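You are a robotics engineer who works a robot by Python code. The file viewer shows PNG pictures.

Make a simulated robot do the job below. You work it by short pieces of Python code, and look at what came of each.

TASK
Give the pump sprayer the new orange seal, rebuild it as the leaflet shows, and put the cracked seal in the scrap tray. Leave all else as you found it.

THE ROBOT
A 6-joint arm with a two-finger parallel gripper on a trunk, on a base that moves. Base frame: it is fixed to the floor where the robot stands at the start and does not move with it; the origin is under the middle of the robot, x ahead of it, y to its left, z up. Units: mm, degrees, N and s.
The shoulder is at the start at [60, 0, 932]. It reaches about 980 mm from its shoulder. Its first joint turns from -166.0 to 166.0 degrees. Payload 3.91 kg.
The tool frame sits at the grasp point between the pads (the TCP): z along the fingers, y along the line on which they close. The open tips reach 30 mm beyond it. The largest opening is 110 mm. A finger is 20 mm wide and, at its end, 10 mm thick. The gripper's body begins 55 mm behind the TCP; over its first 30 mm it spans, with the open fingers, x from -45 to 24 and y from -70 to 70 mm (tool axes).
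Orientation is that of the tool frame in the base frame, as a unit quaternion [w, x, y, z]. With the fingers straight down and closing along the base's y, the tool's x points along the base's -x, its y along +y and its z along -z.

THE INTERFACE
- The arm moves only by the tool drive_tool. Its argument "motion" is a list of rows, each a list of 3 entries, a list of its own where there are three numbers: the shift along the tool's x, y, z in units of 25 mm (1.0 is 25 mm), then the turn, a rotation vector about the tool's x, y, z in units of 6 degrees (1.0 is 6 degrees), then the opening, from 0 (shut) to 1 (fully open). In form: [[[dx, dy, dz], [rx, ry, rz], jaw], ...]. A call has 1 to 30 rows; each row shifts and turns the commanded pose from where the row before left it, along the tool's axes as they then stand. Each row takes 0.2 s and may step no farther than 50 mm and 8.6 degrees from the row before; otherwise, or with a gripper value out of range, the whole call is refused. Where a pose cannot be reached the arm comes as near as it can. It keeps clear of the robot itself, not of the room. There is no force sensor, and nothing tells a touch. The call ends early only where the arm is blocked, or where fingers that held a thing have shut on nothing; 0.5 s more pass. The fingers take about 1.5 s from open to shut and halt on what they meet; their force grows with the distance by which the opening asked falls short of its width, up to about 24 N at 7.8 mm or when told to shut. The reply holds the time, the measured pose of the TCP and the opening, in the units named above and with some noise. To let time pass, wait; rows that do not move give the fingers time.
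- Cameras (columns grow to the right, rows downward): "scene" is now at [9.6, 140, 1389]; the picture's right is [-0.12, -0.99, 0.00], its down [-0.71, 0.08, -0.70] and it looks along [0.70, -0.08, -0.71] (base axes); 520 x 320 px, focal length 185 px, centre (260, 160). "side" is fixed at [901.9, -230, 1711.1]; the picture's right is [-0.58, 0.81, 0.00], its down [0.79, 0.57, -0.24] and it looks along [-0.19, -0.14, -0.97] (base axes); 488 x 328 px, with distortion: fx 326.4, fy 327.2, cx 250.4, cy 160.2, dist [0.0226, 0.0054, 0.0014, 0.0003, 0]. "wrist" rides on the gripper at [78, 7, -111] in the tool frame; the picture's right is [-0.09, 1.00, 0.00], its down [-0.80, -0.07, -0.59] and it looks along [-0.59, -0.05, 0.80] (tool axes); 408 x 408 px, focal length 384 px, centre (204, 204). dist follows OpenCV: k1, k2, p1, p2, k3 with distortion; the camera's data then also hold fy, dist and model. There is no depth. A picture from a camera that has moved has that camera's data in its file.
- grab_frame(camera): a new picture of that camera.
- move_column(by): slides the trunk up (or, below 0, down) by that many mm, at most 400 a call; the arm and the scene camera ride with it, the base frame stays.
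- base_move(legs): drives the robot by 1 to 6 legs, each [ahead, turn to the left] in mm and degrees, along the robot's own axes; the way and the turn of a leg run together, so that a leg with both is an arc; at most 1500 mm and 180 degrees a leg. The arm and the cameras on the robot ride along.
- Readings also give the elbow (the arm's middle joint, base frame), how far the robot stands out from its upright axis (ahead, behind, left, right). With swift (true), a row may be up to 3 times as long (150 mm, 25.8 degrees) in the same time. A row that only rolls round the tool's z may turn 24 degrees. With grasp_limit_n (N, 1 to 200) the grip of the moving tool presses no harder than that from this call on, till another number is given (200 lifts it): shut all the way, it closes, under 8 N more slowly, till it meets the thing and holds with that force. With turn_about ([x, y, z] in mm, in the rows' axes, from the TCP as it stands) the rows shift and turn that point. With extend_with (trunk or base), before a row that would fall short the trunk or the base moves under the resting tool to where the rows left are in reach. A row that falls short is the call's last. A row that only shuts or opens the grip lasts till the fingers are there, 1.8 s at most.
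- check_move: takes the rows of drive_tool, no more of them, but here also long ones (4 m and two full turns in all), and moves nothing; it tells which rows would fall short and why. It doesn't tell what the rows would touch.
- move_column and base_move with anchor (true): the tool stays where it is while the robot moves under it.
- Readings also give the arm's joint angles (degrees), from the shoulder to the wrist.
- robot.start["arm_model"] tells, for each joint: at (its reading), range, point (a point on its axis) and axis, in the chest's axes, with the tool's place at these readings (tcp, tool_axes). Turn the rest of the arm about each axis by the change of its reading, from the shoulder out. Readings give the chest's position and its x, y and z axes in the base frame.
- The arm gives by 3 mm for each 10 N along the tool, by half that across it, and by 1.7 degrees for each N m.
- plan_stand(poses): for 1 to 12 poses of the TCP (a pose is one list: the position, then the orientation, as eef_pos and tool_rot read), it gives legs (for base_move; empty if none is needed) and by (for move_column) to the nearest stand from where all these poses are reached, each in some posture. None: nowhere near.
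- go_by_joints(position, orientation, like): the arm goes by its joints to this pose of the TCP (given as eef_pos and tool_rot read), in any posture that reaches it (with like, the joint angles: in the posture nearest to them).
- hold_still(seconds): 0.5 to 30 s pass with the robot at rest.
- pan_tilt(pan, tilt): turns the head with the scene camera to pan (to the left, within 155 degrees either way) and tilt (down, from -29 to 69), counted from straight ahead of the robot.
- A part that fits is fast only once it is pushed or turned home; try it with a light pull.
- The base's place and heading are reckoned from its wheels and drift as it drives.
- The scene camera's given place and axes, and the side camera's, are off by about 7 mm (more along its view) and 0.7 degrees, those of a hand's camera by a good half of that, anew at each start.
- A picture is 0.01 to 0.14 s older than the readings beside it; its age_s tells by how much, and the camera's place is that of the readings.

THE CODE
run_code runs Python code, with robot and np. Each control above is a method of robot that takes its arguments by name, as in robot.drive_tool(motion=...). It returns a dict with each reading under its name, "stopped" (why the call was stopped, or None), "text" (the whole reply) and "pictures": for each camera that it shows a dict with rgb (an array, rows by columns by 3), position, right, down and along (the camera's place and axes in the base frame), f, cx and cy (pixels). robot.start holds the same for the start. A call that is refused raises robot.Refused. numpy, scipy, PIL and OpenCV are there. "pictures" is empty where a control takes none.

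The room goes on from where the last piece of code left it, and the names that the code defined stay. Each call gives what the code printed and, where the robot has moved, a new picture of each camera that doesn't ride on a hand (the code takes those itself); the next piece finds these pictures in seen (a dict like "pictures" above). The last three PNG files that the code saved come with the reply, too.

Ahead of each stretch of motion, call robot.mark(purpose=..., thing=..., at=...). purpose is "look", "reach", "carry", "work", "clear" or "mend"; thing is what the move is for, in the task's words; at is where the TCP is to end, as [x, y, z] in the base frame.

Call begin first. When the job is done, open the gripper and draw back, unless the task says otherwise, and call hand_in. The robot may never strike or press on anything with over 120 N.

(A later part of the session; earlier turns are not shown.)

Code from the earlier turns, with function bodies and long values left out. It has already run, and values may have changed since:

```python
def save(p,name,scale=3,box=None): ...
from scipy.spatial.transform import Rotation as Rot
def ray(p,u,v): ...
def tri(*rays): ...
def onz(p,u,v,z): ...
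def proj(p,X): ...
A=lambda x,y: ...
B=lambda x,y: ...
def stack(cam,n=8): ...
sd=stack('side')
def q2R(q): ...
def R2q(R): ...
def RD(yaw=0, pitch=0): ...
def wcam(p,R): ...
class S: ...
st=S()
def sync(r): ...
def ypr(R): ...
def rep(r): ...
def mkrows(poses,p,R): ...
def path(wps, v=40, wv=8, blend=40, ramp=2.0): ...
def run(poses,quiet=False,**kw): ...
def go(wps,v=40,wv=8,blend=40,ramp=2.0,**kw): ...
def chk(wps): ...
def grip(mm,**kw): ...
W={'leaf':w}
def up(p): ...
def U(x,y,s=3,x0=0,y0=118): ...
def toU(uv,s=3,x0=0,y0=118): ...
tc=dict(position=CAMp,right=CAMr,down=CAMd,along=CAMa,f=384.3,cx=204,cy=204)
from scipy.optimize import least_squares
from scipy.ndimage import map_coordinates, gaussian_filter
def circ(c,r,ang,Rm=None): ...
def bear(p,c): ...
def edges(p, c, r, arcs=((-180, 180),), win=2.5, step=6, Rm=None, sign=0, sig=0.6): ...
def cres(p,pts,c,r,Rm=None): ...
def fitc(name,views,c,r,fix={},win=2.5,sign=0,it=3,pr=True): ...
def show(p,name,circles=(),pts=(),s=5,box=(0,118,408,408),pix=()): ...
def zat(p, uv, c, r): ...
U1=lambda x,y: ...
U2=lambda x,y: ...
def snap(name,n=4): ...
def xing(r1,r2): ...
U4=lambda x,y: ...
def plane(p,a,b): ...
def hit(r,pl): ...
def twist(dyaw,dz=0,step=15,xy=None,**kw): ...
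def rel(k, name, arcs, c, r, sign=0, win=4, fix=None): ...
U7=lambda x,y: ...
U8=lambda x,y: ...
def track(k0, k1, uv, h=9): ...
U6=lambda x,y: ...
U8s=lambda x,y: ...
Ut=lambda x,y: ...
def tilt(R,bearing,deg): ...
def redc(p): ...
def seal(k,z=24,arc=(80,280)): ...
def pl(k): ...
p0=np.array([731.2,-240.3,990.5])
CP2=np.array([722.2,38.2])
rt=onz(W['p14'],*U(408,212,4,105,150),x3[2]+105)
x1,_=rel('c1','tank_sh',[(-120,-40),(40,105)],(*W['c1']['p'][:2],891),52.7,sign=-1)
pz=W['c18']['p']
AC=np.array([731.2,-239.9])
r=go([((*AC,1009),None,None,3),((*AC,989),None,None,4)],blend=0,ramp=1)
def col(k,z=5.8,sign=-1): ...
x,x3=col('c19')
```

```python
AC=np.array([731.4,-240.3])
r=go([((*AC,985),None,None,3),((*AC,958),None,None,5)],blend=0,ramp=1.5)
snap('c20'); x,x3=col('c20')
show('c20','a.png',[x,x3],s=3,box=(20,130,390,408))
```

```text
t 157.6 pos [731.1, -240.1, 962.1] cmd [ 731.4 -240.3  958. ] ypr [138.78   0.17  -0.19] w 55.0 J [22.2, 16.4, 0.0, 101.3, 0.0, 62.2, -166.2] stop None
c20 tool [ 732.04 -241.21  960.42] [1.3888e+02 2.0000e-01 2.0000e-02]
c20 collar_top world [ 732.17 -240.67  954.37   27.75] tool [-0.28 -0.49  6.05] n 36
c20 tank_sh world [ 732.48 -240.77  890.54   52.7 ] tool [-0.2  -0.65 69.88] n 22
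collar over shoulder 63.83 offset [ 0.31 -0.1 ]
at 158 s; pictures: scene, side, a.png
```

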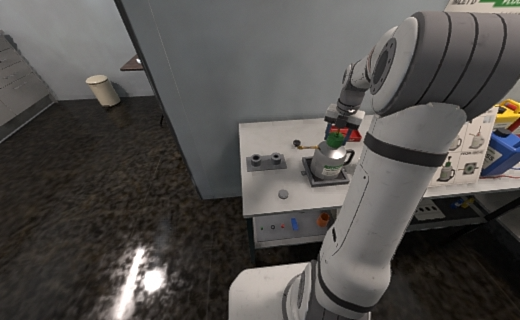

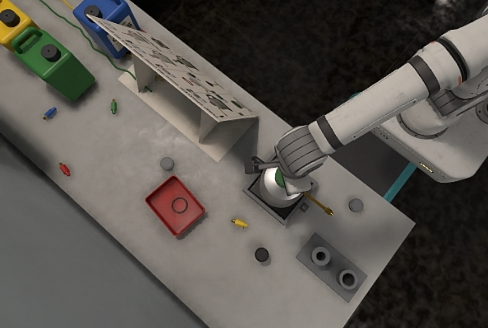

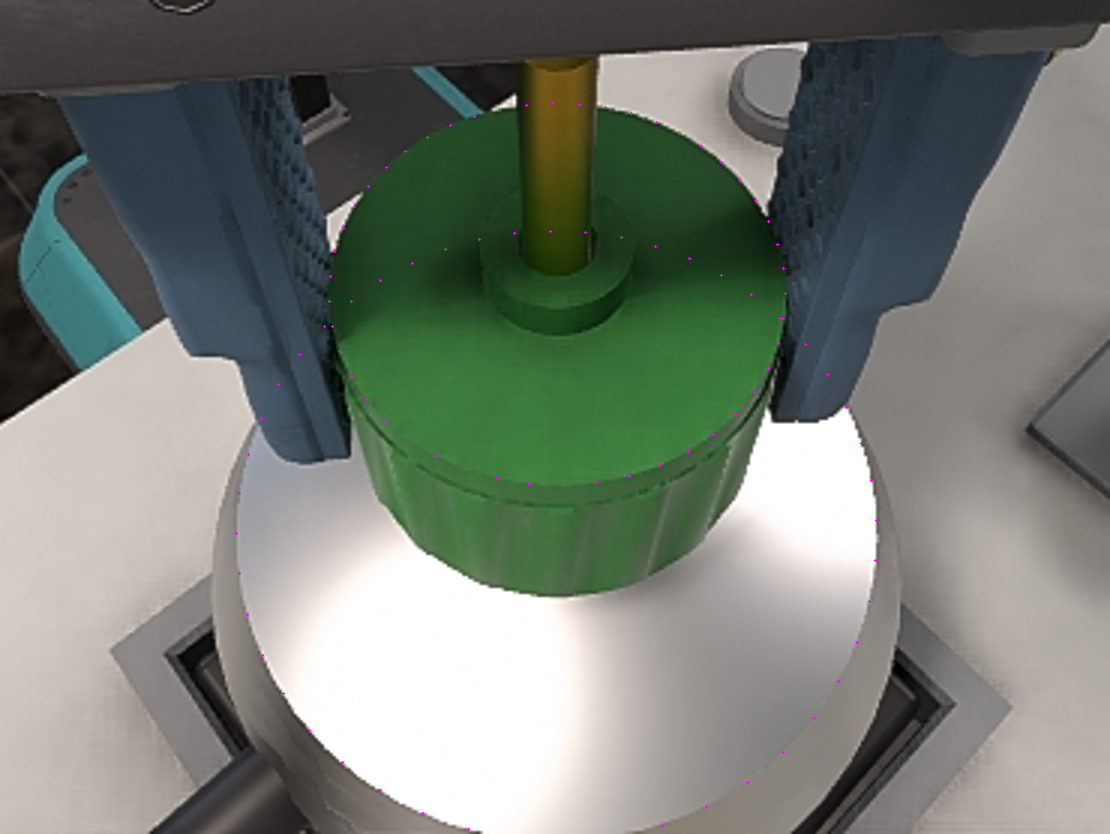

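```python
robot.mark(purpose='work',thing='collar of the pump sprayer',at=[*AC,952])
r=twist(-334,-3.3,step=16)
snap('c21'); x,x3=col('c21')
for k in ('c2','c3'): col(k,z=5)
show('c21','a.png',[x,x3],s=3,box=(20,130,390,408))
```

```text
t 162.4 pos [732.4, -242.3, 958.1] cmd [ 731.4 -240.3  954.7] ypr [1.6505e+02 1.3000e-01 1.0000e-01] w 55.0 J [22.2, 16.6, 0.0, 101.7, 0.0, 61.7, 167.5] stop None
c21 tool [ 731.35 -240.57  958.35] [1.6517e+02 1.7000e-01 6.0000e-02]
c21 collar_top world [ 731.27 -240.06  952.41   27.75] tool [-0.23 -0.48  5.94] n 33
c21 tank_sh world [ 731.48 -239.98  892.2    52.7 ] tool [-0.23 -0.68 66.16] n 24
collar over shoulder 60.21 offset [0.21 0.08]
c2 collar_top world [ 735.3  -240.57  950.62   27.75] tool [ 2.26 -0.17  2.27] n 30
c2 tank_sh world [ 732.51 -239.26  891.83   52.7 ] tool [-0.94 -0.72 61.05] n 22
collar over shoulder 58.78 offset [-2.8   1.31]
c3 collar_top world [ 732.1  -239.44  947.37   27.75] tool [-1.15 -0.54  5.47] n 36
c3 tank_sh world [ 732.41 -239.3   891.9    52.7 ] tool [-1.06 -0.69 60.95] n 24
collar over shoulder 55.47 offset [0.31 0.15]
at 162 s; pictures: scene, side, a.png
```

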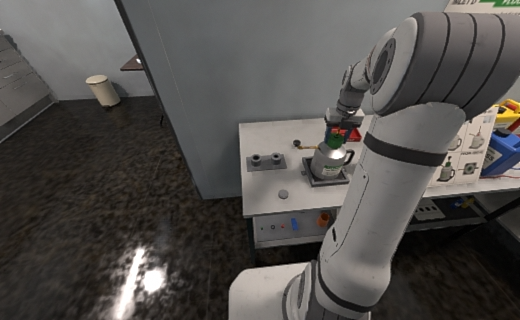

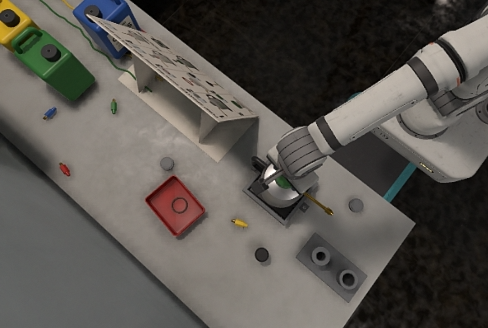

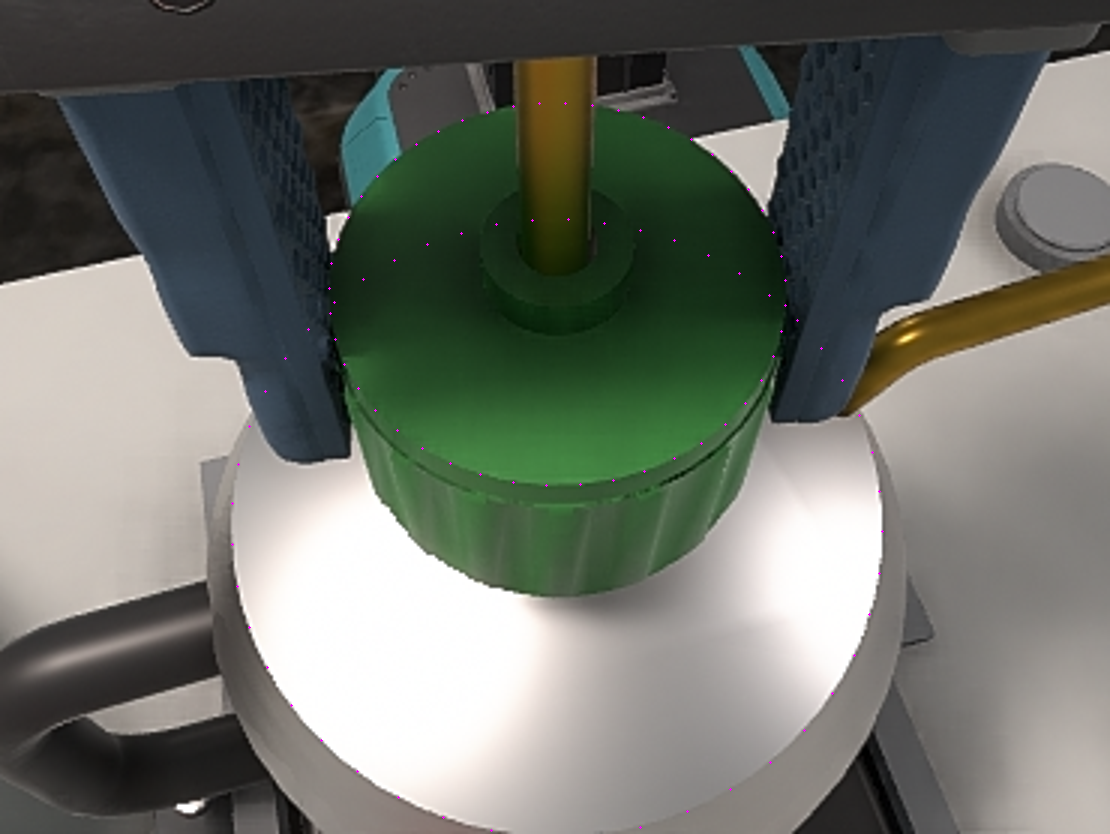

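```python
AC=np.array([731.6,-240.5])
p0=np.array([*AC,956.])
r=run([(p0,st.R,0.0),(p0,st.R,67/110)])
r=twist(320,0,step=22)
r=grip(0)
snap('c22'); col('c22')
r=twist(-320,-4.3,step=16)
snap('c23'); x,x3=col('c23')
save(np.vstack([up(W[k])[130:400,20:390] for k in ('c22','c23')]),'a.png',3)
```

```text
t 163.2 pos [730.9, -241.8, 956.4] cmd [ 731.6 -240.5  956. ] ypr [1.6494e+02 1.3000e-01 1.0000e-01] w 67.2 J [22.2, 16.6, 0.0, 101.8, 0.0, 61.6, 167.6] stop None
t 166.9 pos [732.4, -243.8, 957.4] cmd [ 731.6 -240.5  956. ] ypr [ 1.2523e+02 -5.0000e-02  1.5000e-01] w 67.2 J [22.2, 16.8, 0.0, 101.4, -0.2, 62.0, -152.6] stop None
t 168.0 pos [732.8, -242.8, 956.8] cmd [ 731.6 -240.5  956. ] ypr [125.08   0.     0.26] w 53.8 J [22.2, 16.8, 0.0, 101.4, -0.2, 61.9, -152.3] stop None
c22 tool [ 733.19 -241.44  956.52] [1.2507e+02 1.1000e-01 2.4000e-01]
c22 collar_top world [ 734.64 -243.34  955.12   27.75] tool [ 2.39 -0.1   1.4 ] n 30
c22 tank_sh world [ 733.   -240.15  891.34   52.7 ] tool [-1.29 -0.86 65.17] n 20
collar over shoulder 63.77 offset [-1.64  3.19]
t 172.7 pos [734.4, -241.4, 953.9] cmd [ 731.6 -240.5  951.7] ypr [1.6483e+02 3.0000e-02 2.3000e-01] w 53.8 J [22.1, 16.9, 0.0, 101.8, -0.2, 61.2, 168.0] stop None
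c23 tool [ 733.99 -240.09  953.56] [ 1.6485e+02 -6.0000e-02  1.9000e-01]
c23 collar_top world [ 736.53 -240.76  952.57   27.75] tool [ 2.63 -0.02  0.99] n 35
c23 tank_sh world [ 732.93 -239.14  892.22   52.7 ] tool [-1.2  -0.85 61.34] n 22
collar over shoulder 60.36 offset [-3.6   1.62]
at 173 s; pictures: scene, side, a.png
```

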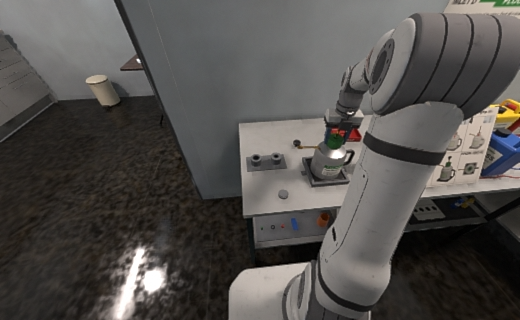

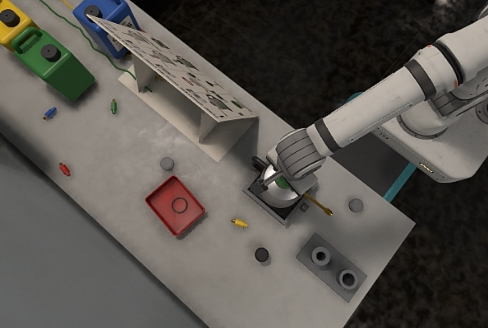

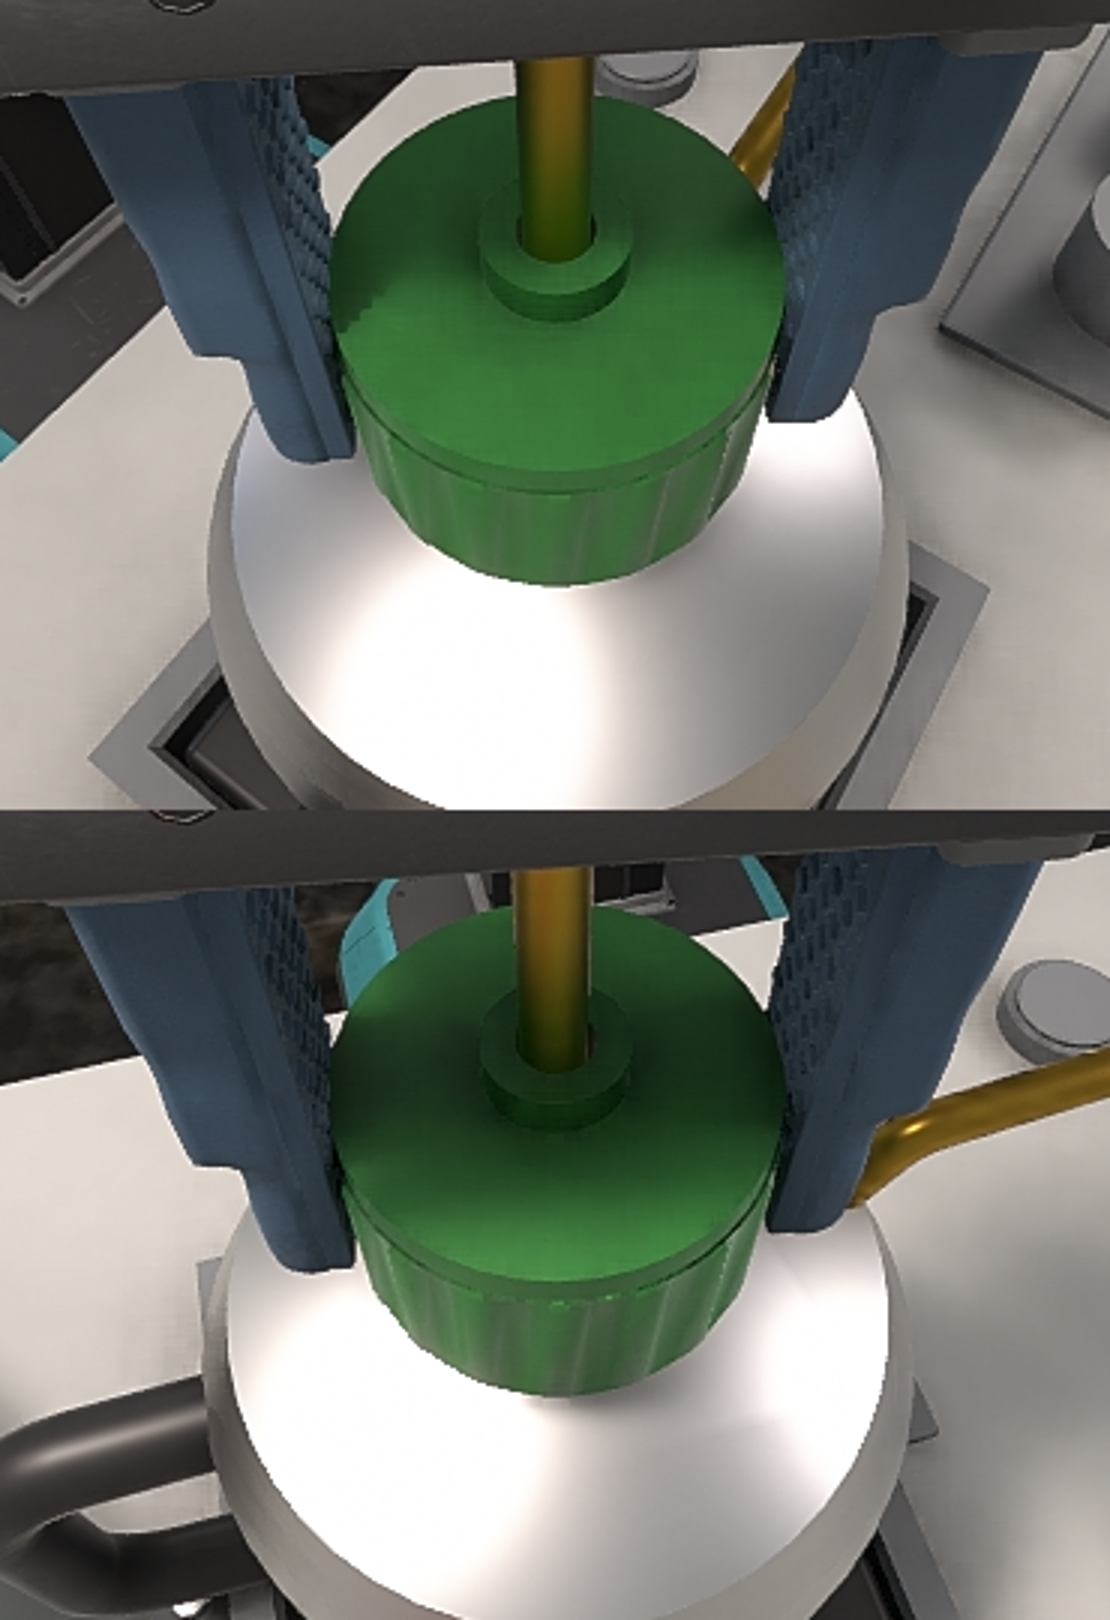

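```python
def col(k,sign=-1):
    pz=W[k]['p']
    x3,t3=rel(k,'tank_sh',[(-105,-30),(30,105)],(*pz[:2],891),52.7,sign=sign)
    x,t=rel(k,'collar_top',[(-160,-110),(-60,60),(110,160)],(*x3[:2],x3[2]+56.3),27.75,win=2); print('collar over shoulder',round(t3[2]-t[2],2),'offset',(x3[:2]-x[:2]).round(2))
    return x,x3
col('c23')
p0=np.array([*AC,952.])
r=run([(p0,st.R,67/110)])
r=twist(200,0,step=22)
r=grip(0)
snap('c24'); col('c24')
def lag(k): return round(float(np.degrees((W[k]['R']*W[k]['cR'].inv()).as_rotvec()[2])),2)
r=twist(-66,-1.2,step=9)
snap('c25'); col('c25'); print('lag',lag('c24'),lag('c25'))
save(np.vstack([up(W[k])[130:400,20:390] for k in ('c24','c25')]),'a.png',3)
```

```text
c23 tank_sh world [ 732.93 -239.14  892.22   52.7 ] tool [-1.2  -0.85 61.34] n 22
c23 collar_top world [ 732.83 -239.31  948.71   27.75] tool [-1.32 -0.47  4.86] n 34
collar over shoulder 56.49 offset [0.1  0.17]
t 173.4 pos [732.4, -241.5, 952.9] cmd [ 731.6 -240.5  952. ] ypr [ 1.6471e+02 -5.0000e-02 -3.4000e-01] w 66.6 J [22.3, 16.9, 0.0, 101.9, 0.3, 61.3, 167.7] stop None
t 176.1 pos [732.5, -241.9, 953.4] cmd [ 731.6 -240.5  952. ] ypr [5.16 0.1  0.23] w 66.6 J [22.3, 17.0, 0.0, 101.7, 0.2, 61.5, -32.7] stop None
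t 177.2 pos [732.8, -241.3, 952.8] cmd [ 731.6 -240.5  952. ] ypr [ 4.93 -0.01  0.34] w 54.6 J [22.2, 16.9, 0.0, 101.9, 0.3, 61.2, -32.5] stop None
c24 tool [ 733.35 -240.91  952.73] [ 4.9  -0.18  0.17]
c24 tank_sh world [ 733.17 -241.6   891.63   52.7 ] tool [ 0.43 -0.85 61.09] n 21
c24 collar_top world [ 733.15 -241.36  948.21   27.75] tool [ 0.25 -0.44  4.51] n 34
collar over shoulder 56.58 offset [ 0.01 -0.24]
t 179.4 pos [732.5, -240.6, 951.7] cmd [ 731.6 -240.5  950.8] ypr [-6.102e+01 -4.000e-02  1.600e-01] w 54.6 J [22.2, 16.9, 0.0, 102.1, 0.1, 60.8, 33.5] stop None
c25 tool [ 731.71 -241.8   951.95] [-60.94  -0.21   0.31]
c25 tank_sh world [ 731.2  -241.92  891.21   52.7 ] tool [ 0.36 -0.83 60.74] n 16
c25 collar_top world [ 731.18 -241.82  947.49   27.75] tool [ 0.26 -0.5   4.46] n 35
collar over shoulder 56.28 offset [ 0.02 -0.1 ]
lag -0.1 0.06
at 179 s; pictures: scene, side, a.png
```

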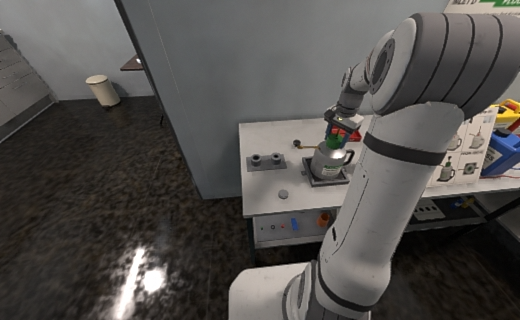

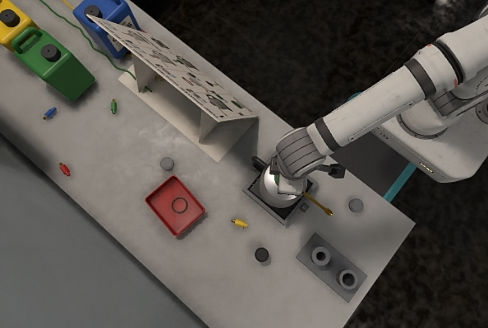

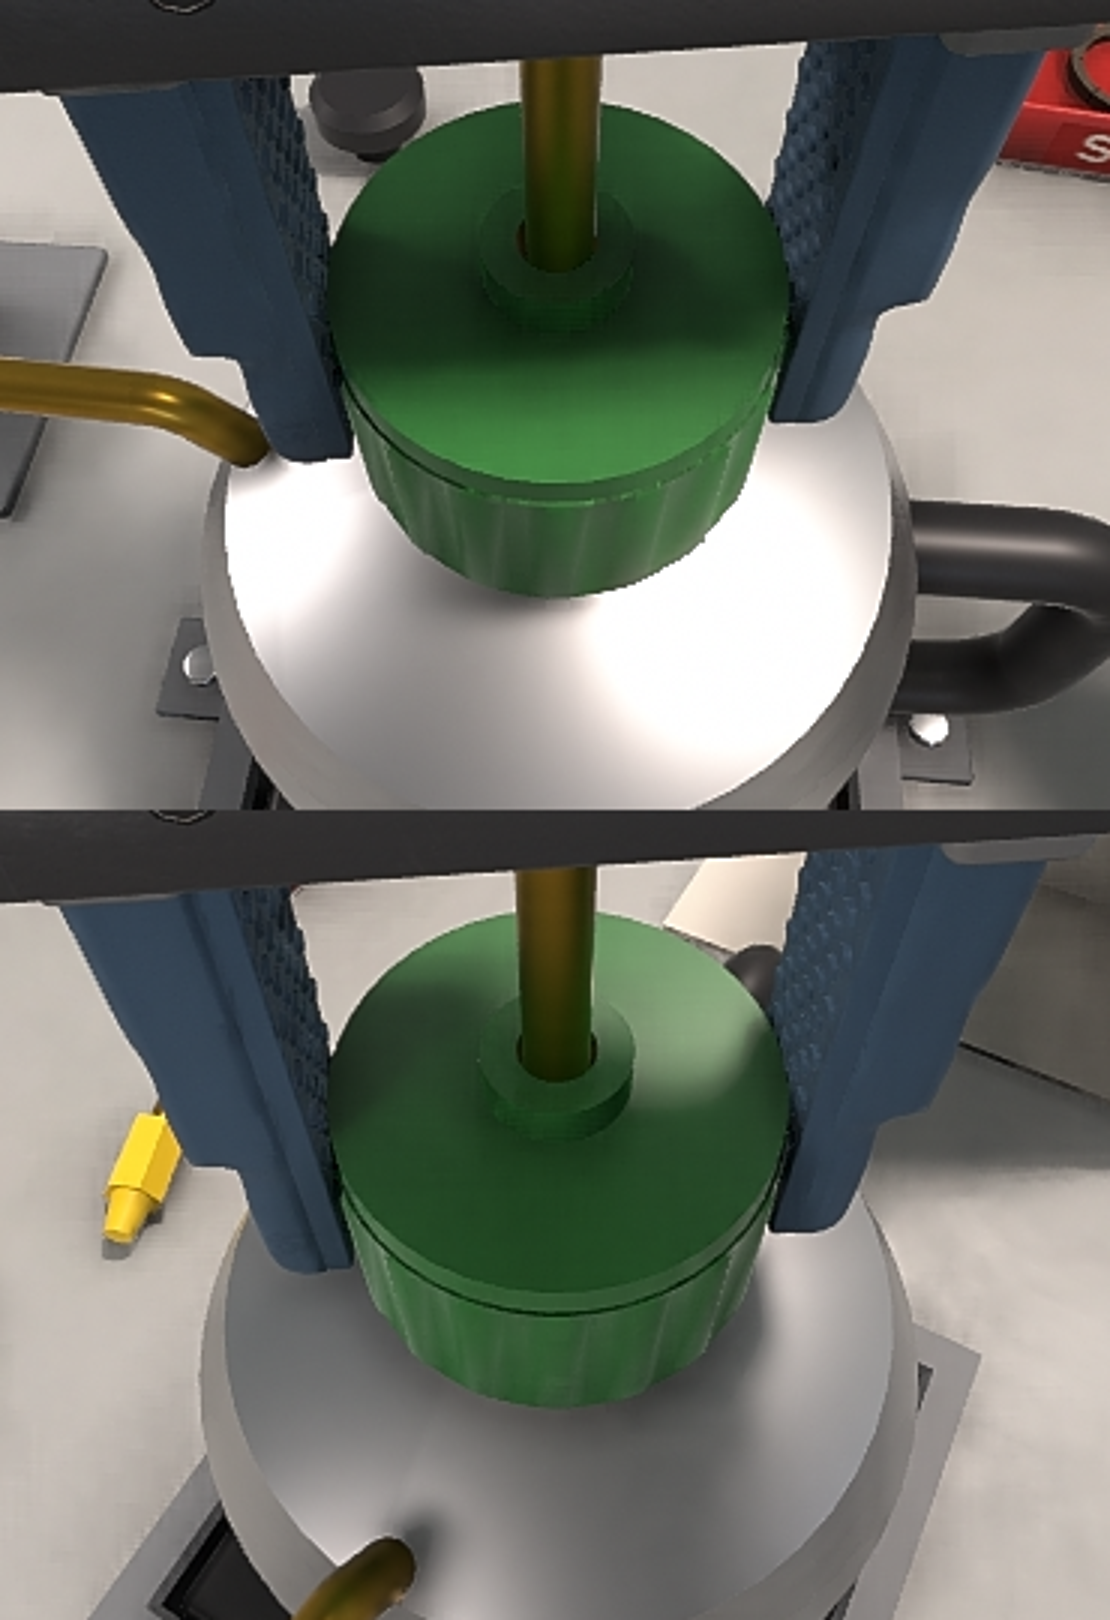

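```python
ks_=['c25']
for i in range(5):
    r=run([(st.p+[0,0,-.05*j],st.R*Rot.from_euler('z',5*j,degrees=True),0.0) for j in (1,2)])
    k='t%d'%i; snap(k); ks_.append(k)
    el=float(np.degrees((W[k]['eR']*W[k]['cR'].inv()).as_rotvec()[2])); print('lag',lag(k),round(el,2))
    if lag(k)>0.7 or r['stopped'] or abs(r['width']-54.6)>.35: break
col(k)
save(np.vstack([up(W[k])[255:340,120:290] for k in ks_]),'a.png',5 if len(ks_)<4 else 3.5)
```

```text
t 180.1 pos [732.4, -240.6, 951.6] cmd [ 731.6 -240.5  950.7] ypr [-70.46  -0.12   0.23] w 54.6 J [22.2, 16.9, 0.0, 102.1, 0.1, 60.7, 43.1] stop None
t0 tool [ 733.15 -241.87  951.77] [-70.51  -0.29   0.27]
lag 0.49 0.54
t 180.8 pos [731.6, -241.7, 952.4] cmd [ 731.6 -240.5  950.6] ypr [-79.86  -0.34   0.13] w 54.6 J [22.2, 16.8, 0.0, 102.3, -0.1, 60.7, 52.6] stop None
t1 tool [ 731.26 -241.22  952.46] [-79.81  -0.14   0.23]
lag 1.19 1.14
t1 tank_sh world [ 730.72 -240.86  892.57   52.7 ] tool [ 0.58 -0.71 59.89] n 9
t1 collar_top world [ 730.76 -241.18  947.88   27.75] tool [ 0.13 -0.5   4.57] n 36
collar over shoulder 55.32 offset [-0.04  0.32]
at 181 s; pictures: scene, side, a.png
```

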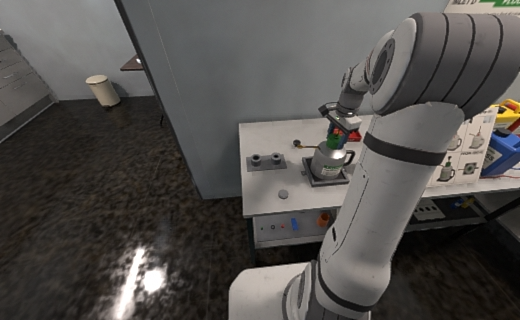

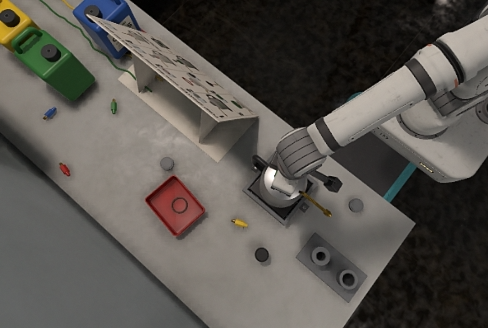

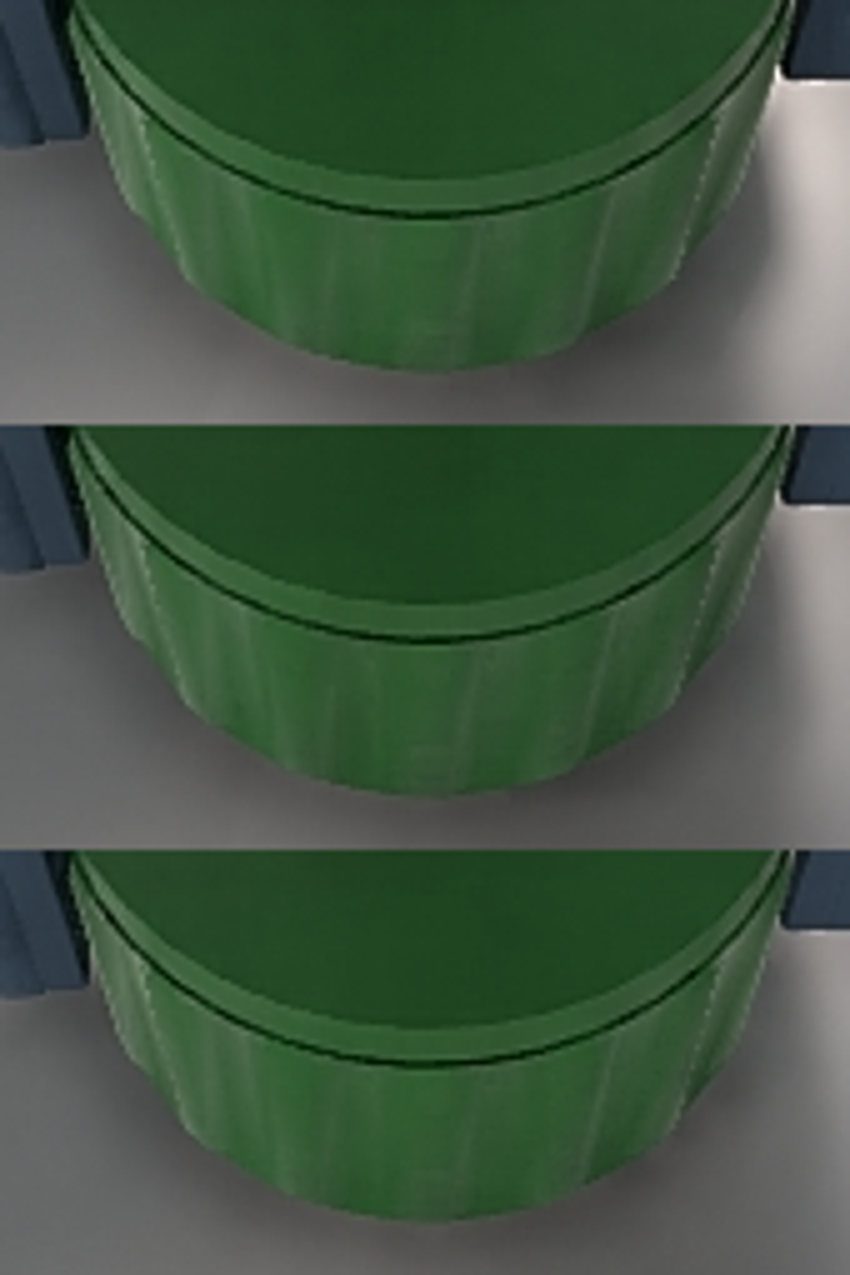

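```python
r=run([(st.p.copy(),st.R*Rot.from_euler('z',4.5*j,degrees=True),0.0) for j in (1,2)])
snap('t2'); print('lag',lag('t2'))
save(np.vstack([up(W[k])[255:340,120:290] for k in ('t0','t1','t2')]),'a.png',5)
sdn=stack('side',4); save(np.hstack([p['rgb'][140:240,235:345] for p in (sd,sdn)]),'b.png',6)
```

```text
t 181.6 pos [731.5, -241.4, 952.3] cmd [ 731.6 -240.5  950.6] ypr [-8.87e+01 -8.00e-02  2.40e-01] w 54.8 J [22.2, 16.8, 0.0, 102.3, 0.0, 60.8, 61.2] stop None
t2 tool [ 732.12 -241.22  950.46] [-8.865e+01  1.000e-02  1.900e-01]
lag 1.35
at 182 s; pictures: scene, side, a.png, b.png
```

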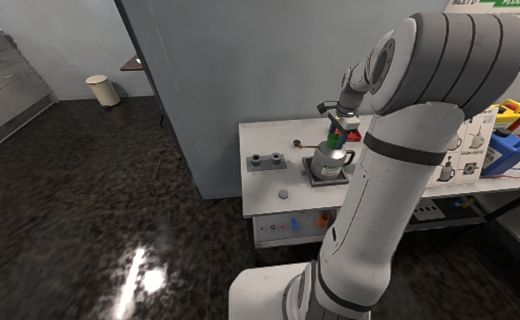

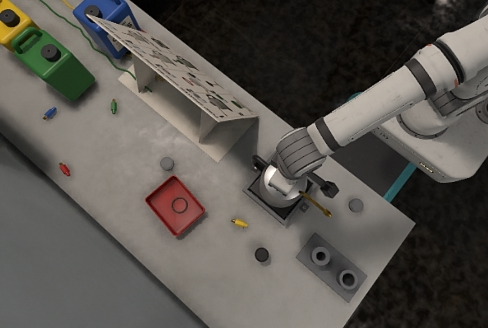

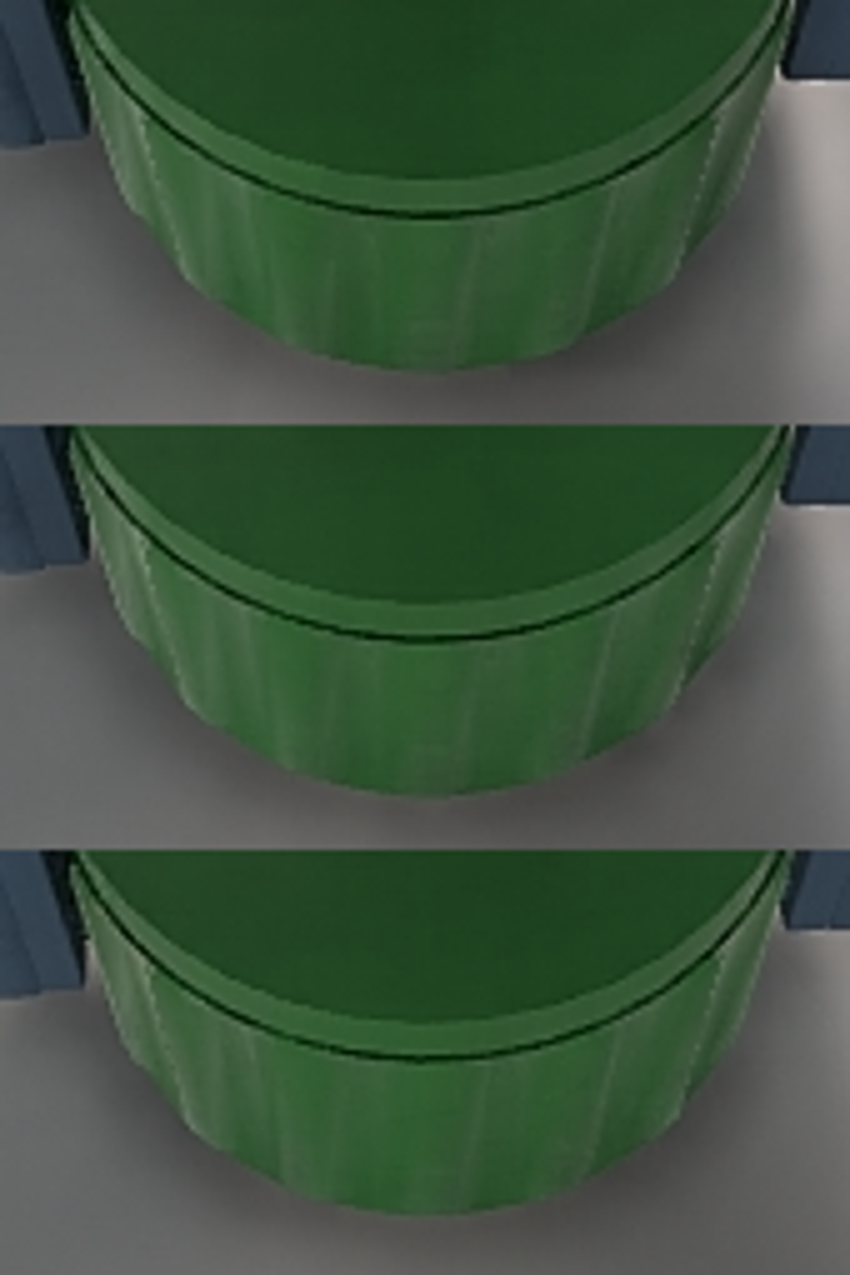

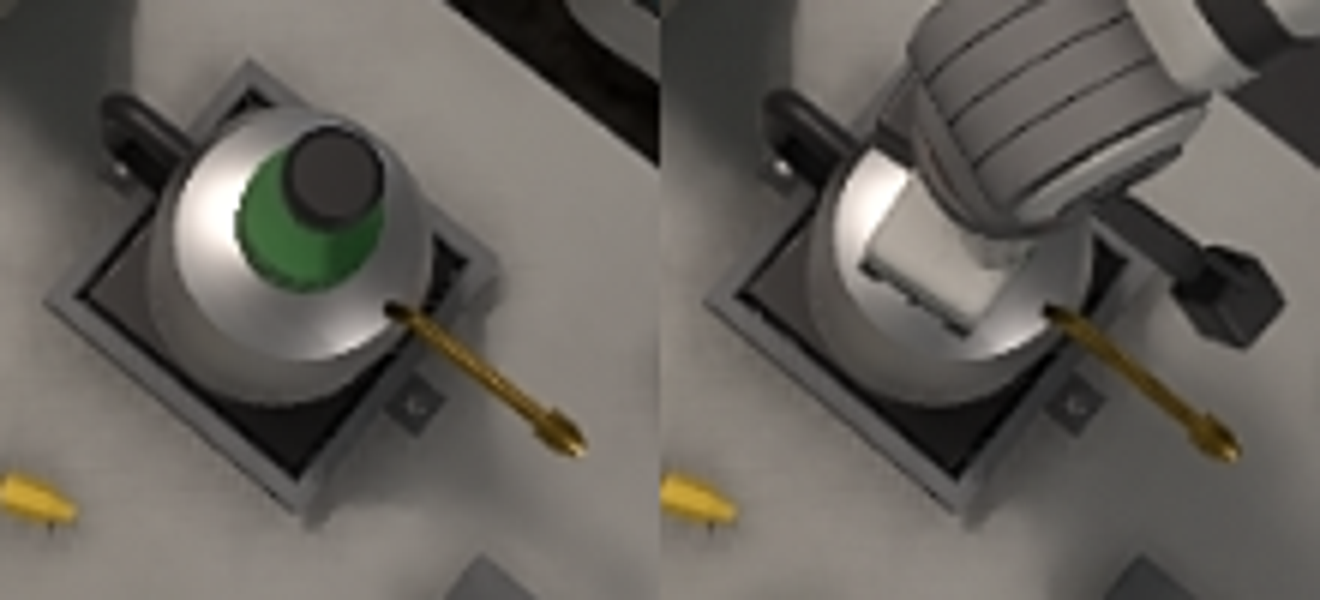

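```python
r=run([(st.p.copy(),st.R*Rot.from_euler('z',3.5*j,degrees=True),0.0) for j in (1,2)])
snap('t3'); print('lag',lag('t3'))
def unwrap(k,t):
    a=np.radians(np.arange(-62,62,.1)); z=np.arange(6,35,.1)
    A_,Z_=np.meshgrid(a,z); X=np.stack([t[0]+27.6*np.cos(A_),t[1]-27.6*np.sin(A_),t[2]+Z_],-1).reshape(-1,3)
    uv=proj(tc,X); g=W[k]['rgb'].astype(float).sum(-1)
    im=map_coordinates(g,[uv[:,1]-.5,uv[:,0]-.5],order=1).reshape(A_.shape); im=im-gaussian_filter(im,(3,60))
    return np.clip(128+im*6,0,255).astype(np.uint8)[::2]
save(np.vstack([unwrap(k,(0.2,-.5,4.5)) for k in ('c24','c25','t0','t1','t2','t3')]),'b.png',1)
save(np.vstack([up(W[k])[255:340,120:290] for k in ('t1','t2','t3')]),'a.png',5)
```

```text
t 182.3 pos [731.0, -241.5, 951.4] cmd [ 731.6 -240.5  950.6] ypr [-9.559e+01 -2.400e-01  9.000e-02] w 55.2 J [22.1, 16.8, 0.0, 102.3, -0.2, 60.7, 68.4] stop None
t3 tool [ 730.85 -241.36  951.82] [-95.61  -0.32   0.13]
lag 1.39
at 182 s; pictures: scene, side, b.png, a.png
```

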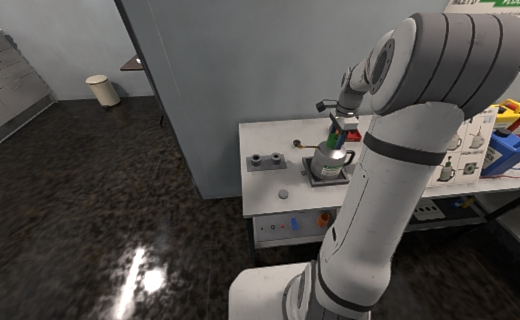

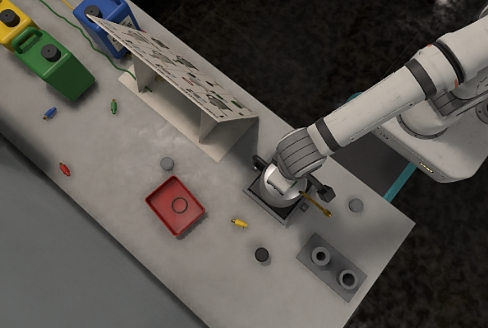

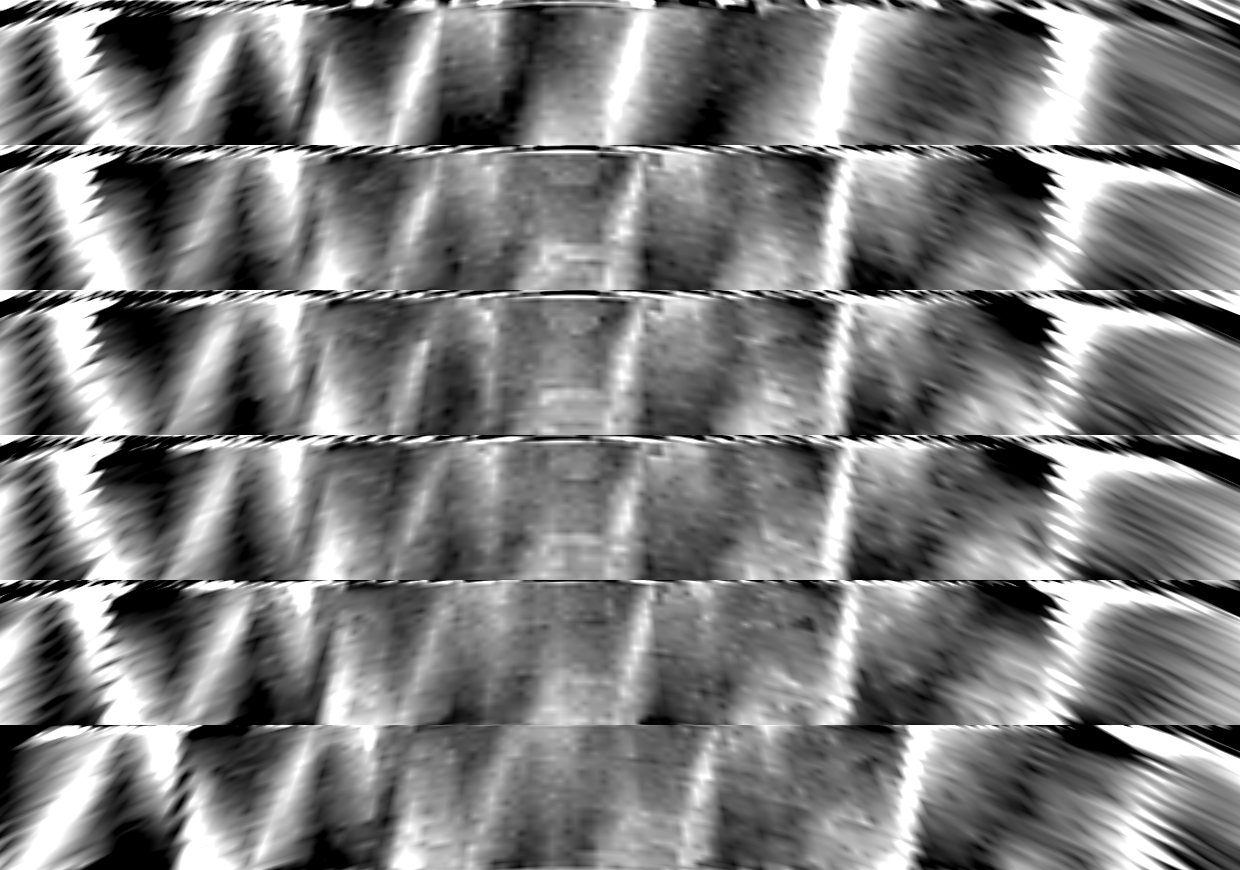

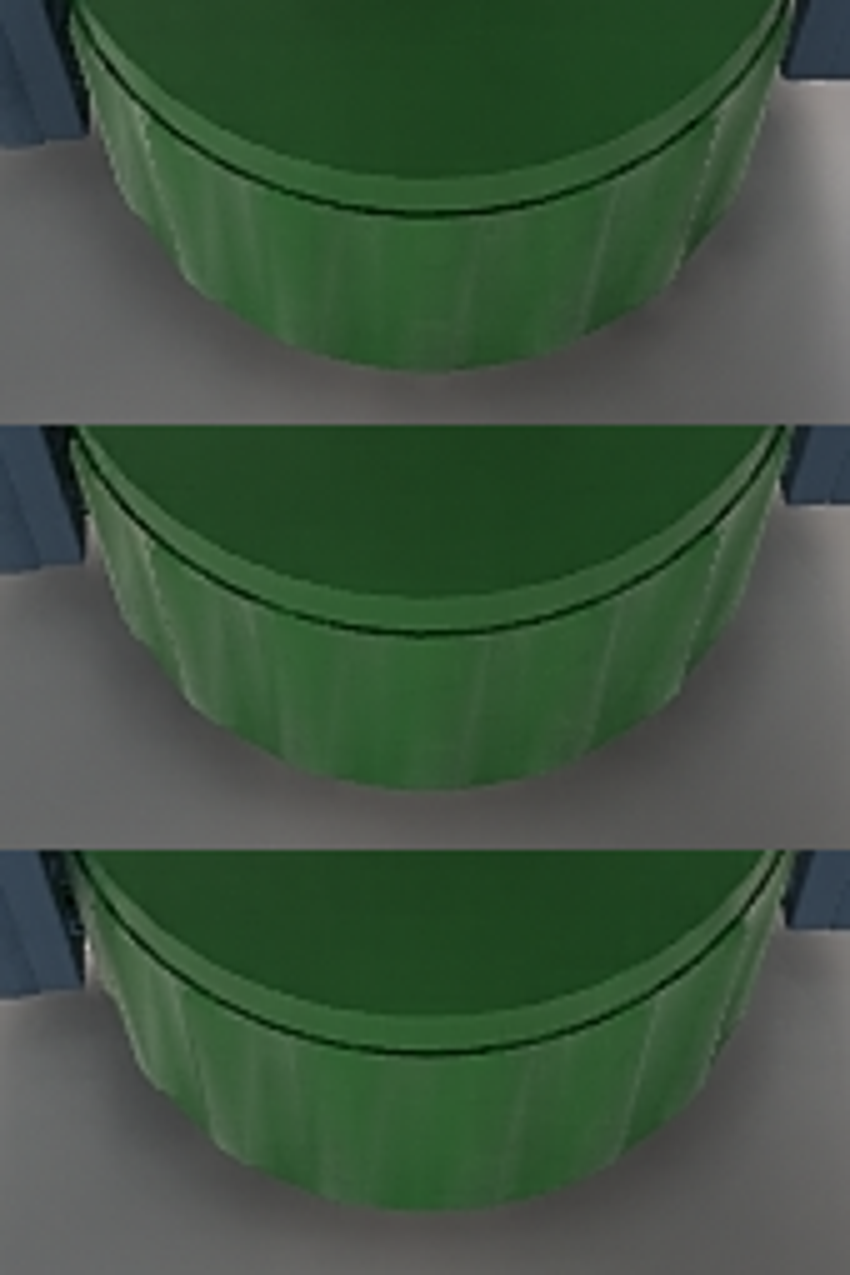

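```python
robot.mark(purpose='clear',thing='collar of the pump sprayer',at=[*AC,1050])
r=grip(69)
r=go([((*AC,1045),RD(-95),64)],v=28)
snap('g0'); pz=W['g0']['p']
x,t=rel('g0','collar_top',[(-160,160)],(*pz[:2],946.7),27.75,win=3)
x3,t3=rel('g0','tank_sh',[(-120,-40),(40,120)],(*pz[:2],891),52.7)
show('g0','a.png',[x,x3],s=6,box=(110,230,300,408),pts=[(*x[:2],x[2]+49.4)])
```

```text
t 182.8 pos [732.0, -241.6, 950.1] cmd [ 731.6 -240.5  950.6] ypr [-9.689e+01  1.000e-02  1.600e-01] w 69.1 J [22.2, 16.9, 0.0, 102.4, 0.0, 60.7, 69.4] stop None
t 184.2 pos [731.7, -241.1, 1046.6] cmd [ 731.6 -240.5 1045. ] ypr [-9.535e+01  1.000e-02  1.600e-01] w 64.8 J [22.2, 13.0, 0.0, 92.4, 0.0, 74.5, 68.0] stop None
g0 tool [ 731.6  -240.62 1045.23] [-9.531e+01 -4.000e-02  2.200e-01]
g0 collar_top world [ 730.89 -240.44  945.82   27.75] tool [ 0.19 -1.11 99.41] n 51
g0 tank_sh world [ 730.62 -240.73  888.62   52.7 ] tool [-7.0000e-02 -1.5700e+00  1.5661e+02] n 18
at 184 s; pictures: scene, side, a.png
```

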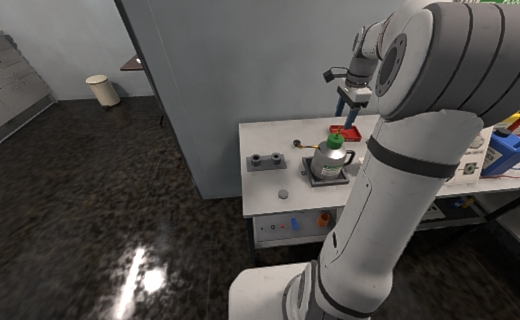

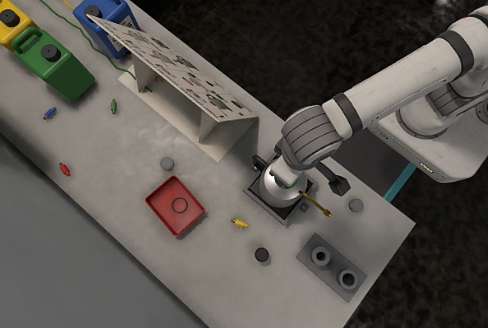

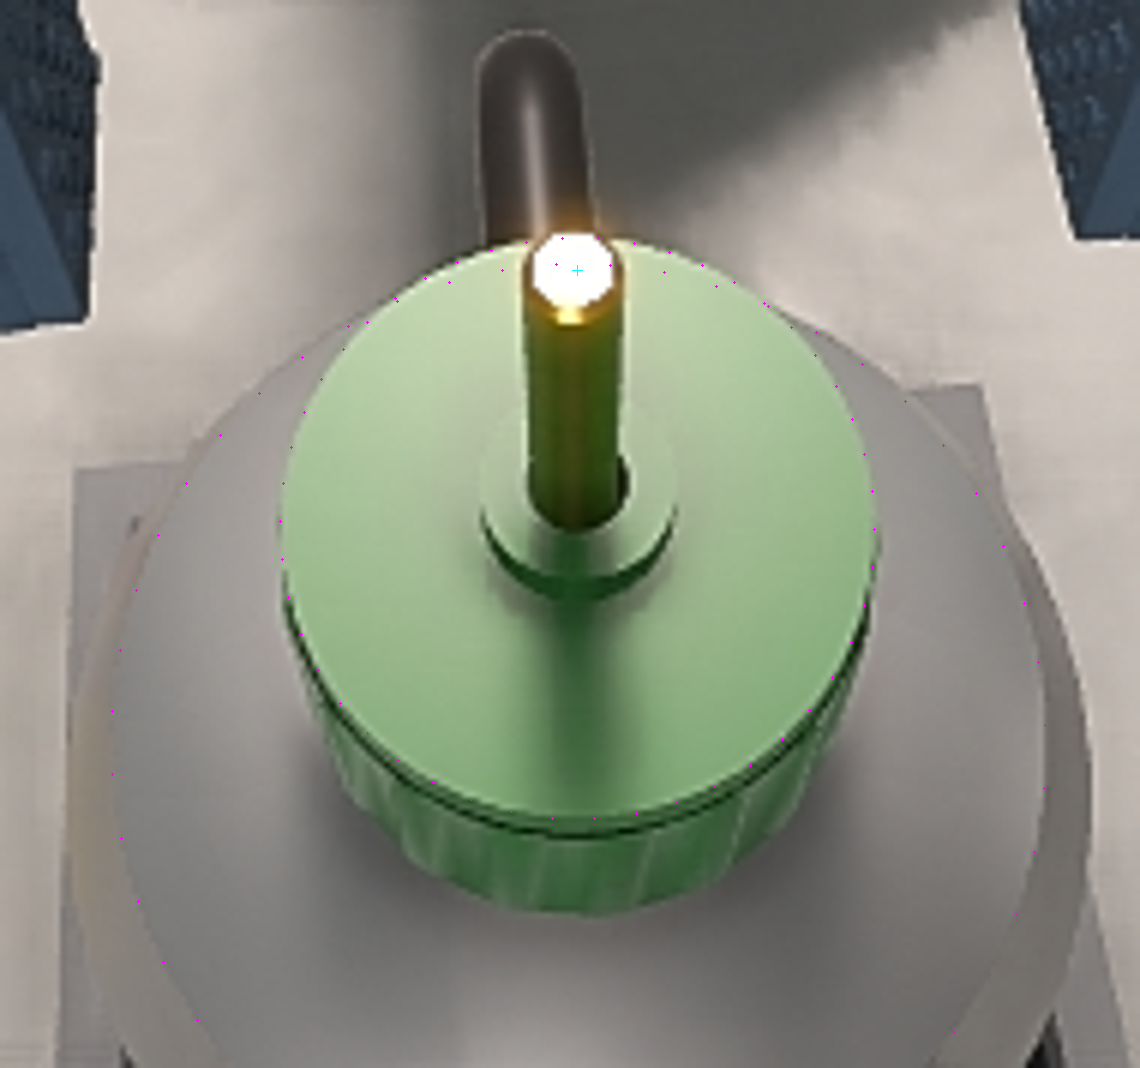

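```python
robot.mark(purpose='reach',thing='grip of the pump sprayer',at=[915.3,-179.6,796])
r=go([((915.3,-179.6,1030),RD(-92),56),((915.3,-179.6,840),None,56),((915.3,-179.6,796),None,52,16)],blend=90)
snap('g1')
def knob(k,z=13.5):
    p=W[k]; c=p['p']+p['R'].apply([0,-.6,z])
    # far silhouette of the shoulder, near edge of the head's underside
    for it,win in enumerate((4,1.5,1.5)):
        e1=edges(p,c,19,[(115,245)],win=win,sign=1,step=4); e2=edges(p,c-[0,0,10.2],19,[(-55,55)],win=win,sign=1,step=4)
        s=least_squares(lambda c:np.r_[cres(p,e1,c,19),cres(p,e2,c-[0,0,10.2],19)],c,loss='soft_l1',f_scale=.3); c=s.x
    t=p['R'].inv().apply(c-p['p']); print(k,'knob',c.round(2),'tool',t.round(2),len(e1),len(e2),np.median(np.abs(s.fun)).round(2)); return np.r_[c,19],t
knob('k6');knob('k7');x,t=knob('g1')
show('g1','a.png',[x],s=5,box=(100,170,310,330))
```

```text
t 187.6 pos [917.0, -180.3, 796.2] cmd [ 915.3 -179.6  796. ] ypr [-91.94   0.17   0.32] w 51.6 J [9.7, 46.7, 0.0, 77.5, 0.2, 55.5, 76.8] stop None
g1 tool [ 917.23 -179.15  794.91] [-91.8    0.26   0.35]
k6 knob [ 730.87 -240.99 1096.44] tool [ 1.7  -0.47 12.42] 33 28 0.17
k7 knob [ 915.43 -177.62  819.69] tool [ 1.74 -0.51 12.26] 33 28 0.13
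g1 knob [ 916.31 -177.72  784.24] tool [ 1.36 -1.03 10.66] 33 28 0.12
at 188 s; pictures: scene, side, a.png
```

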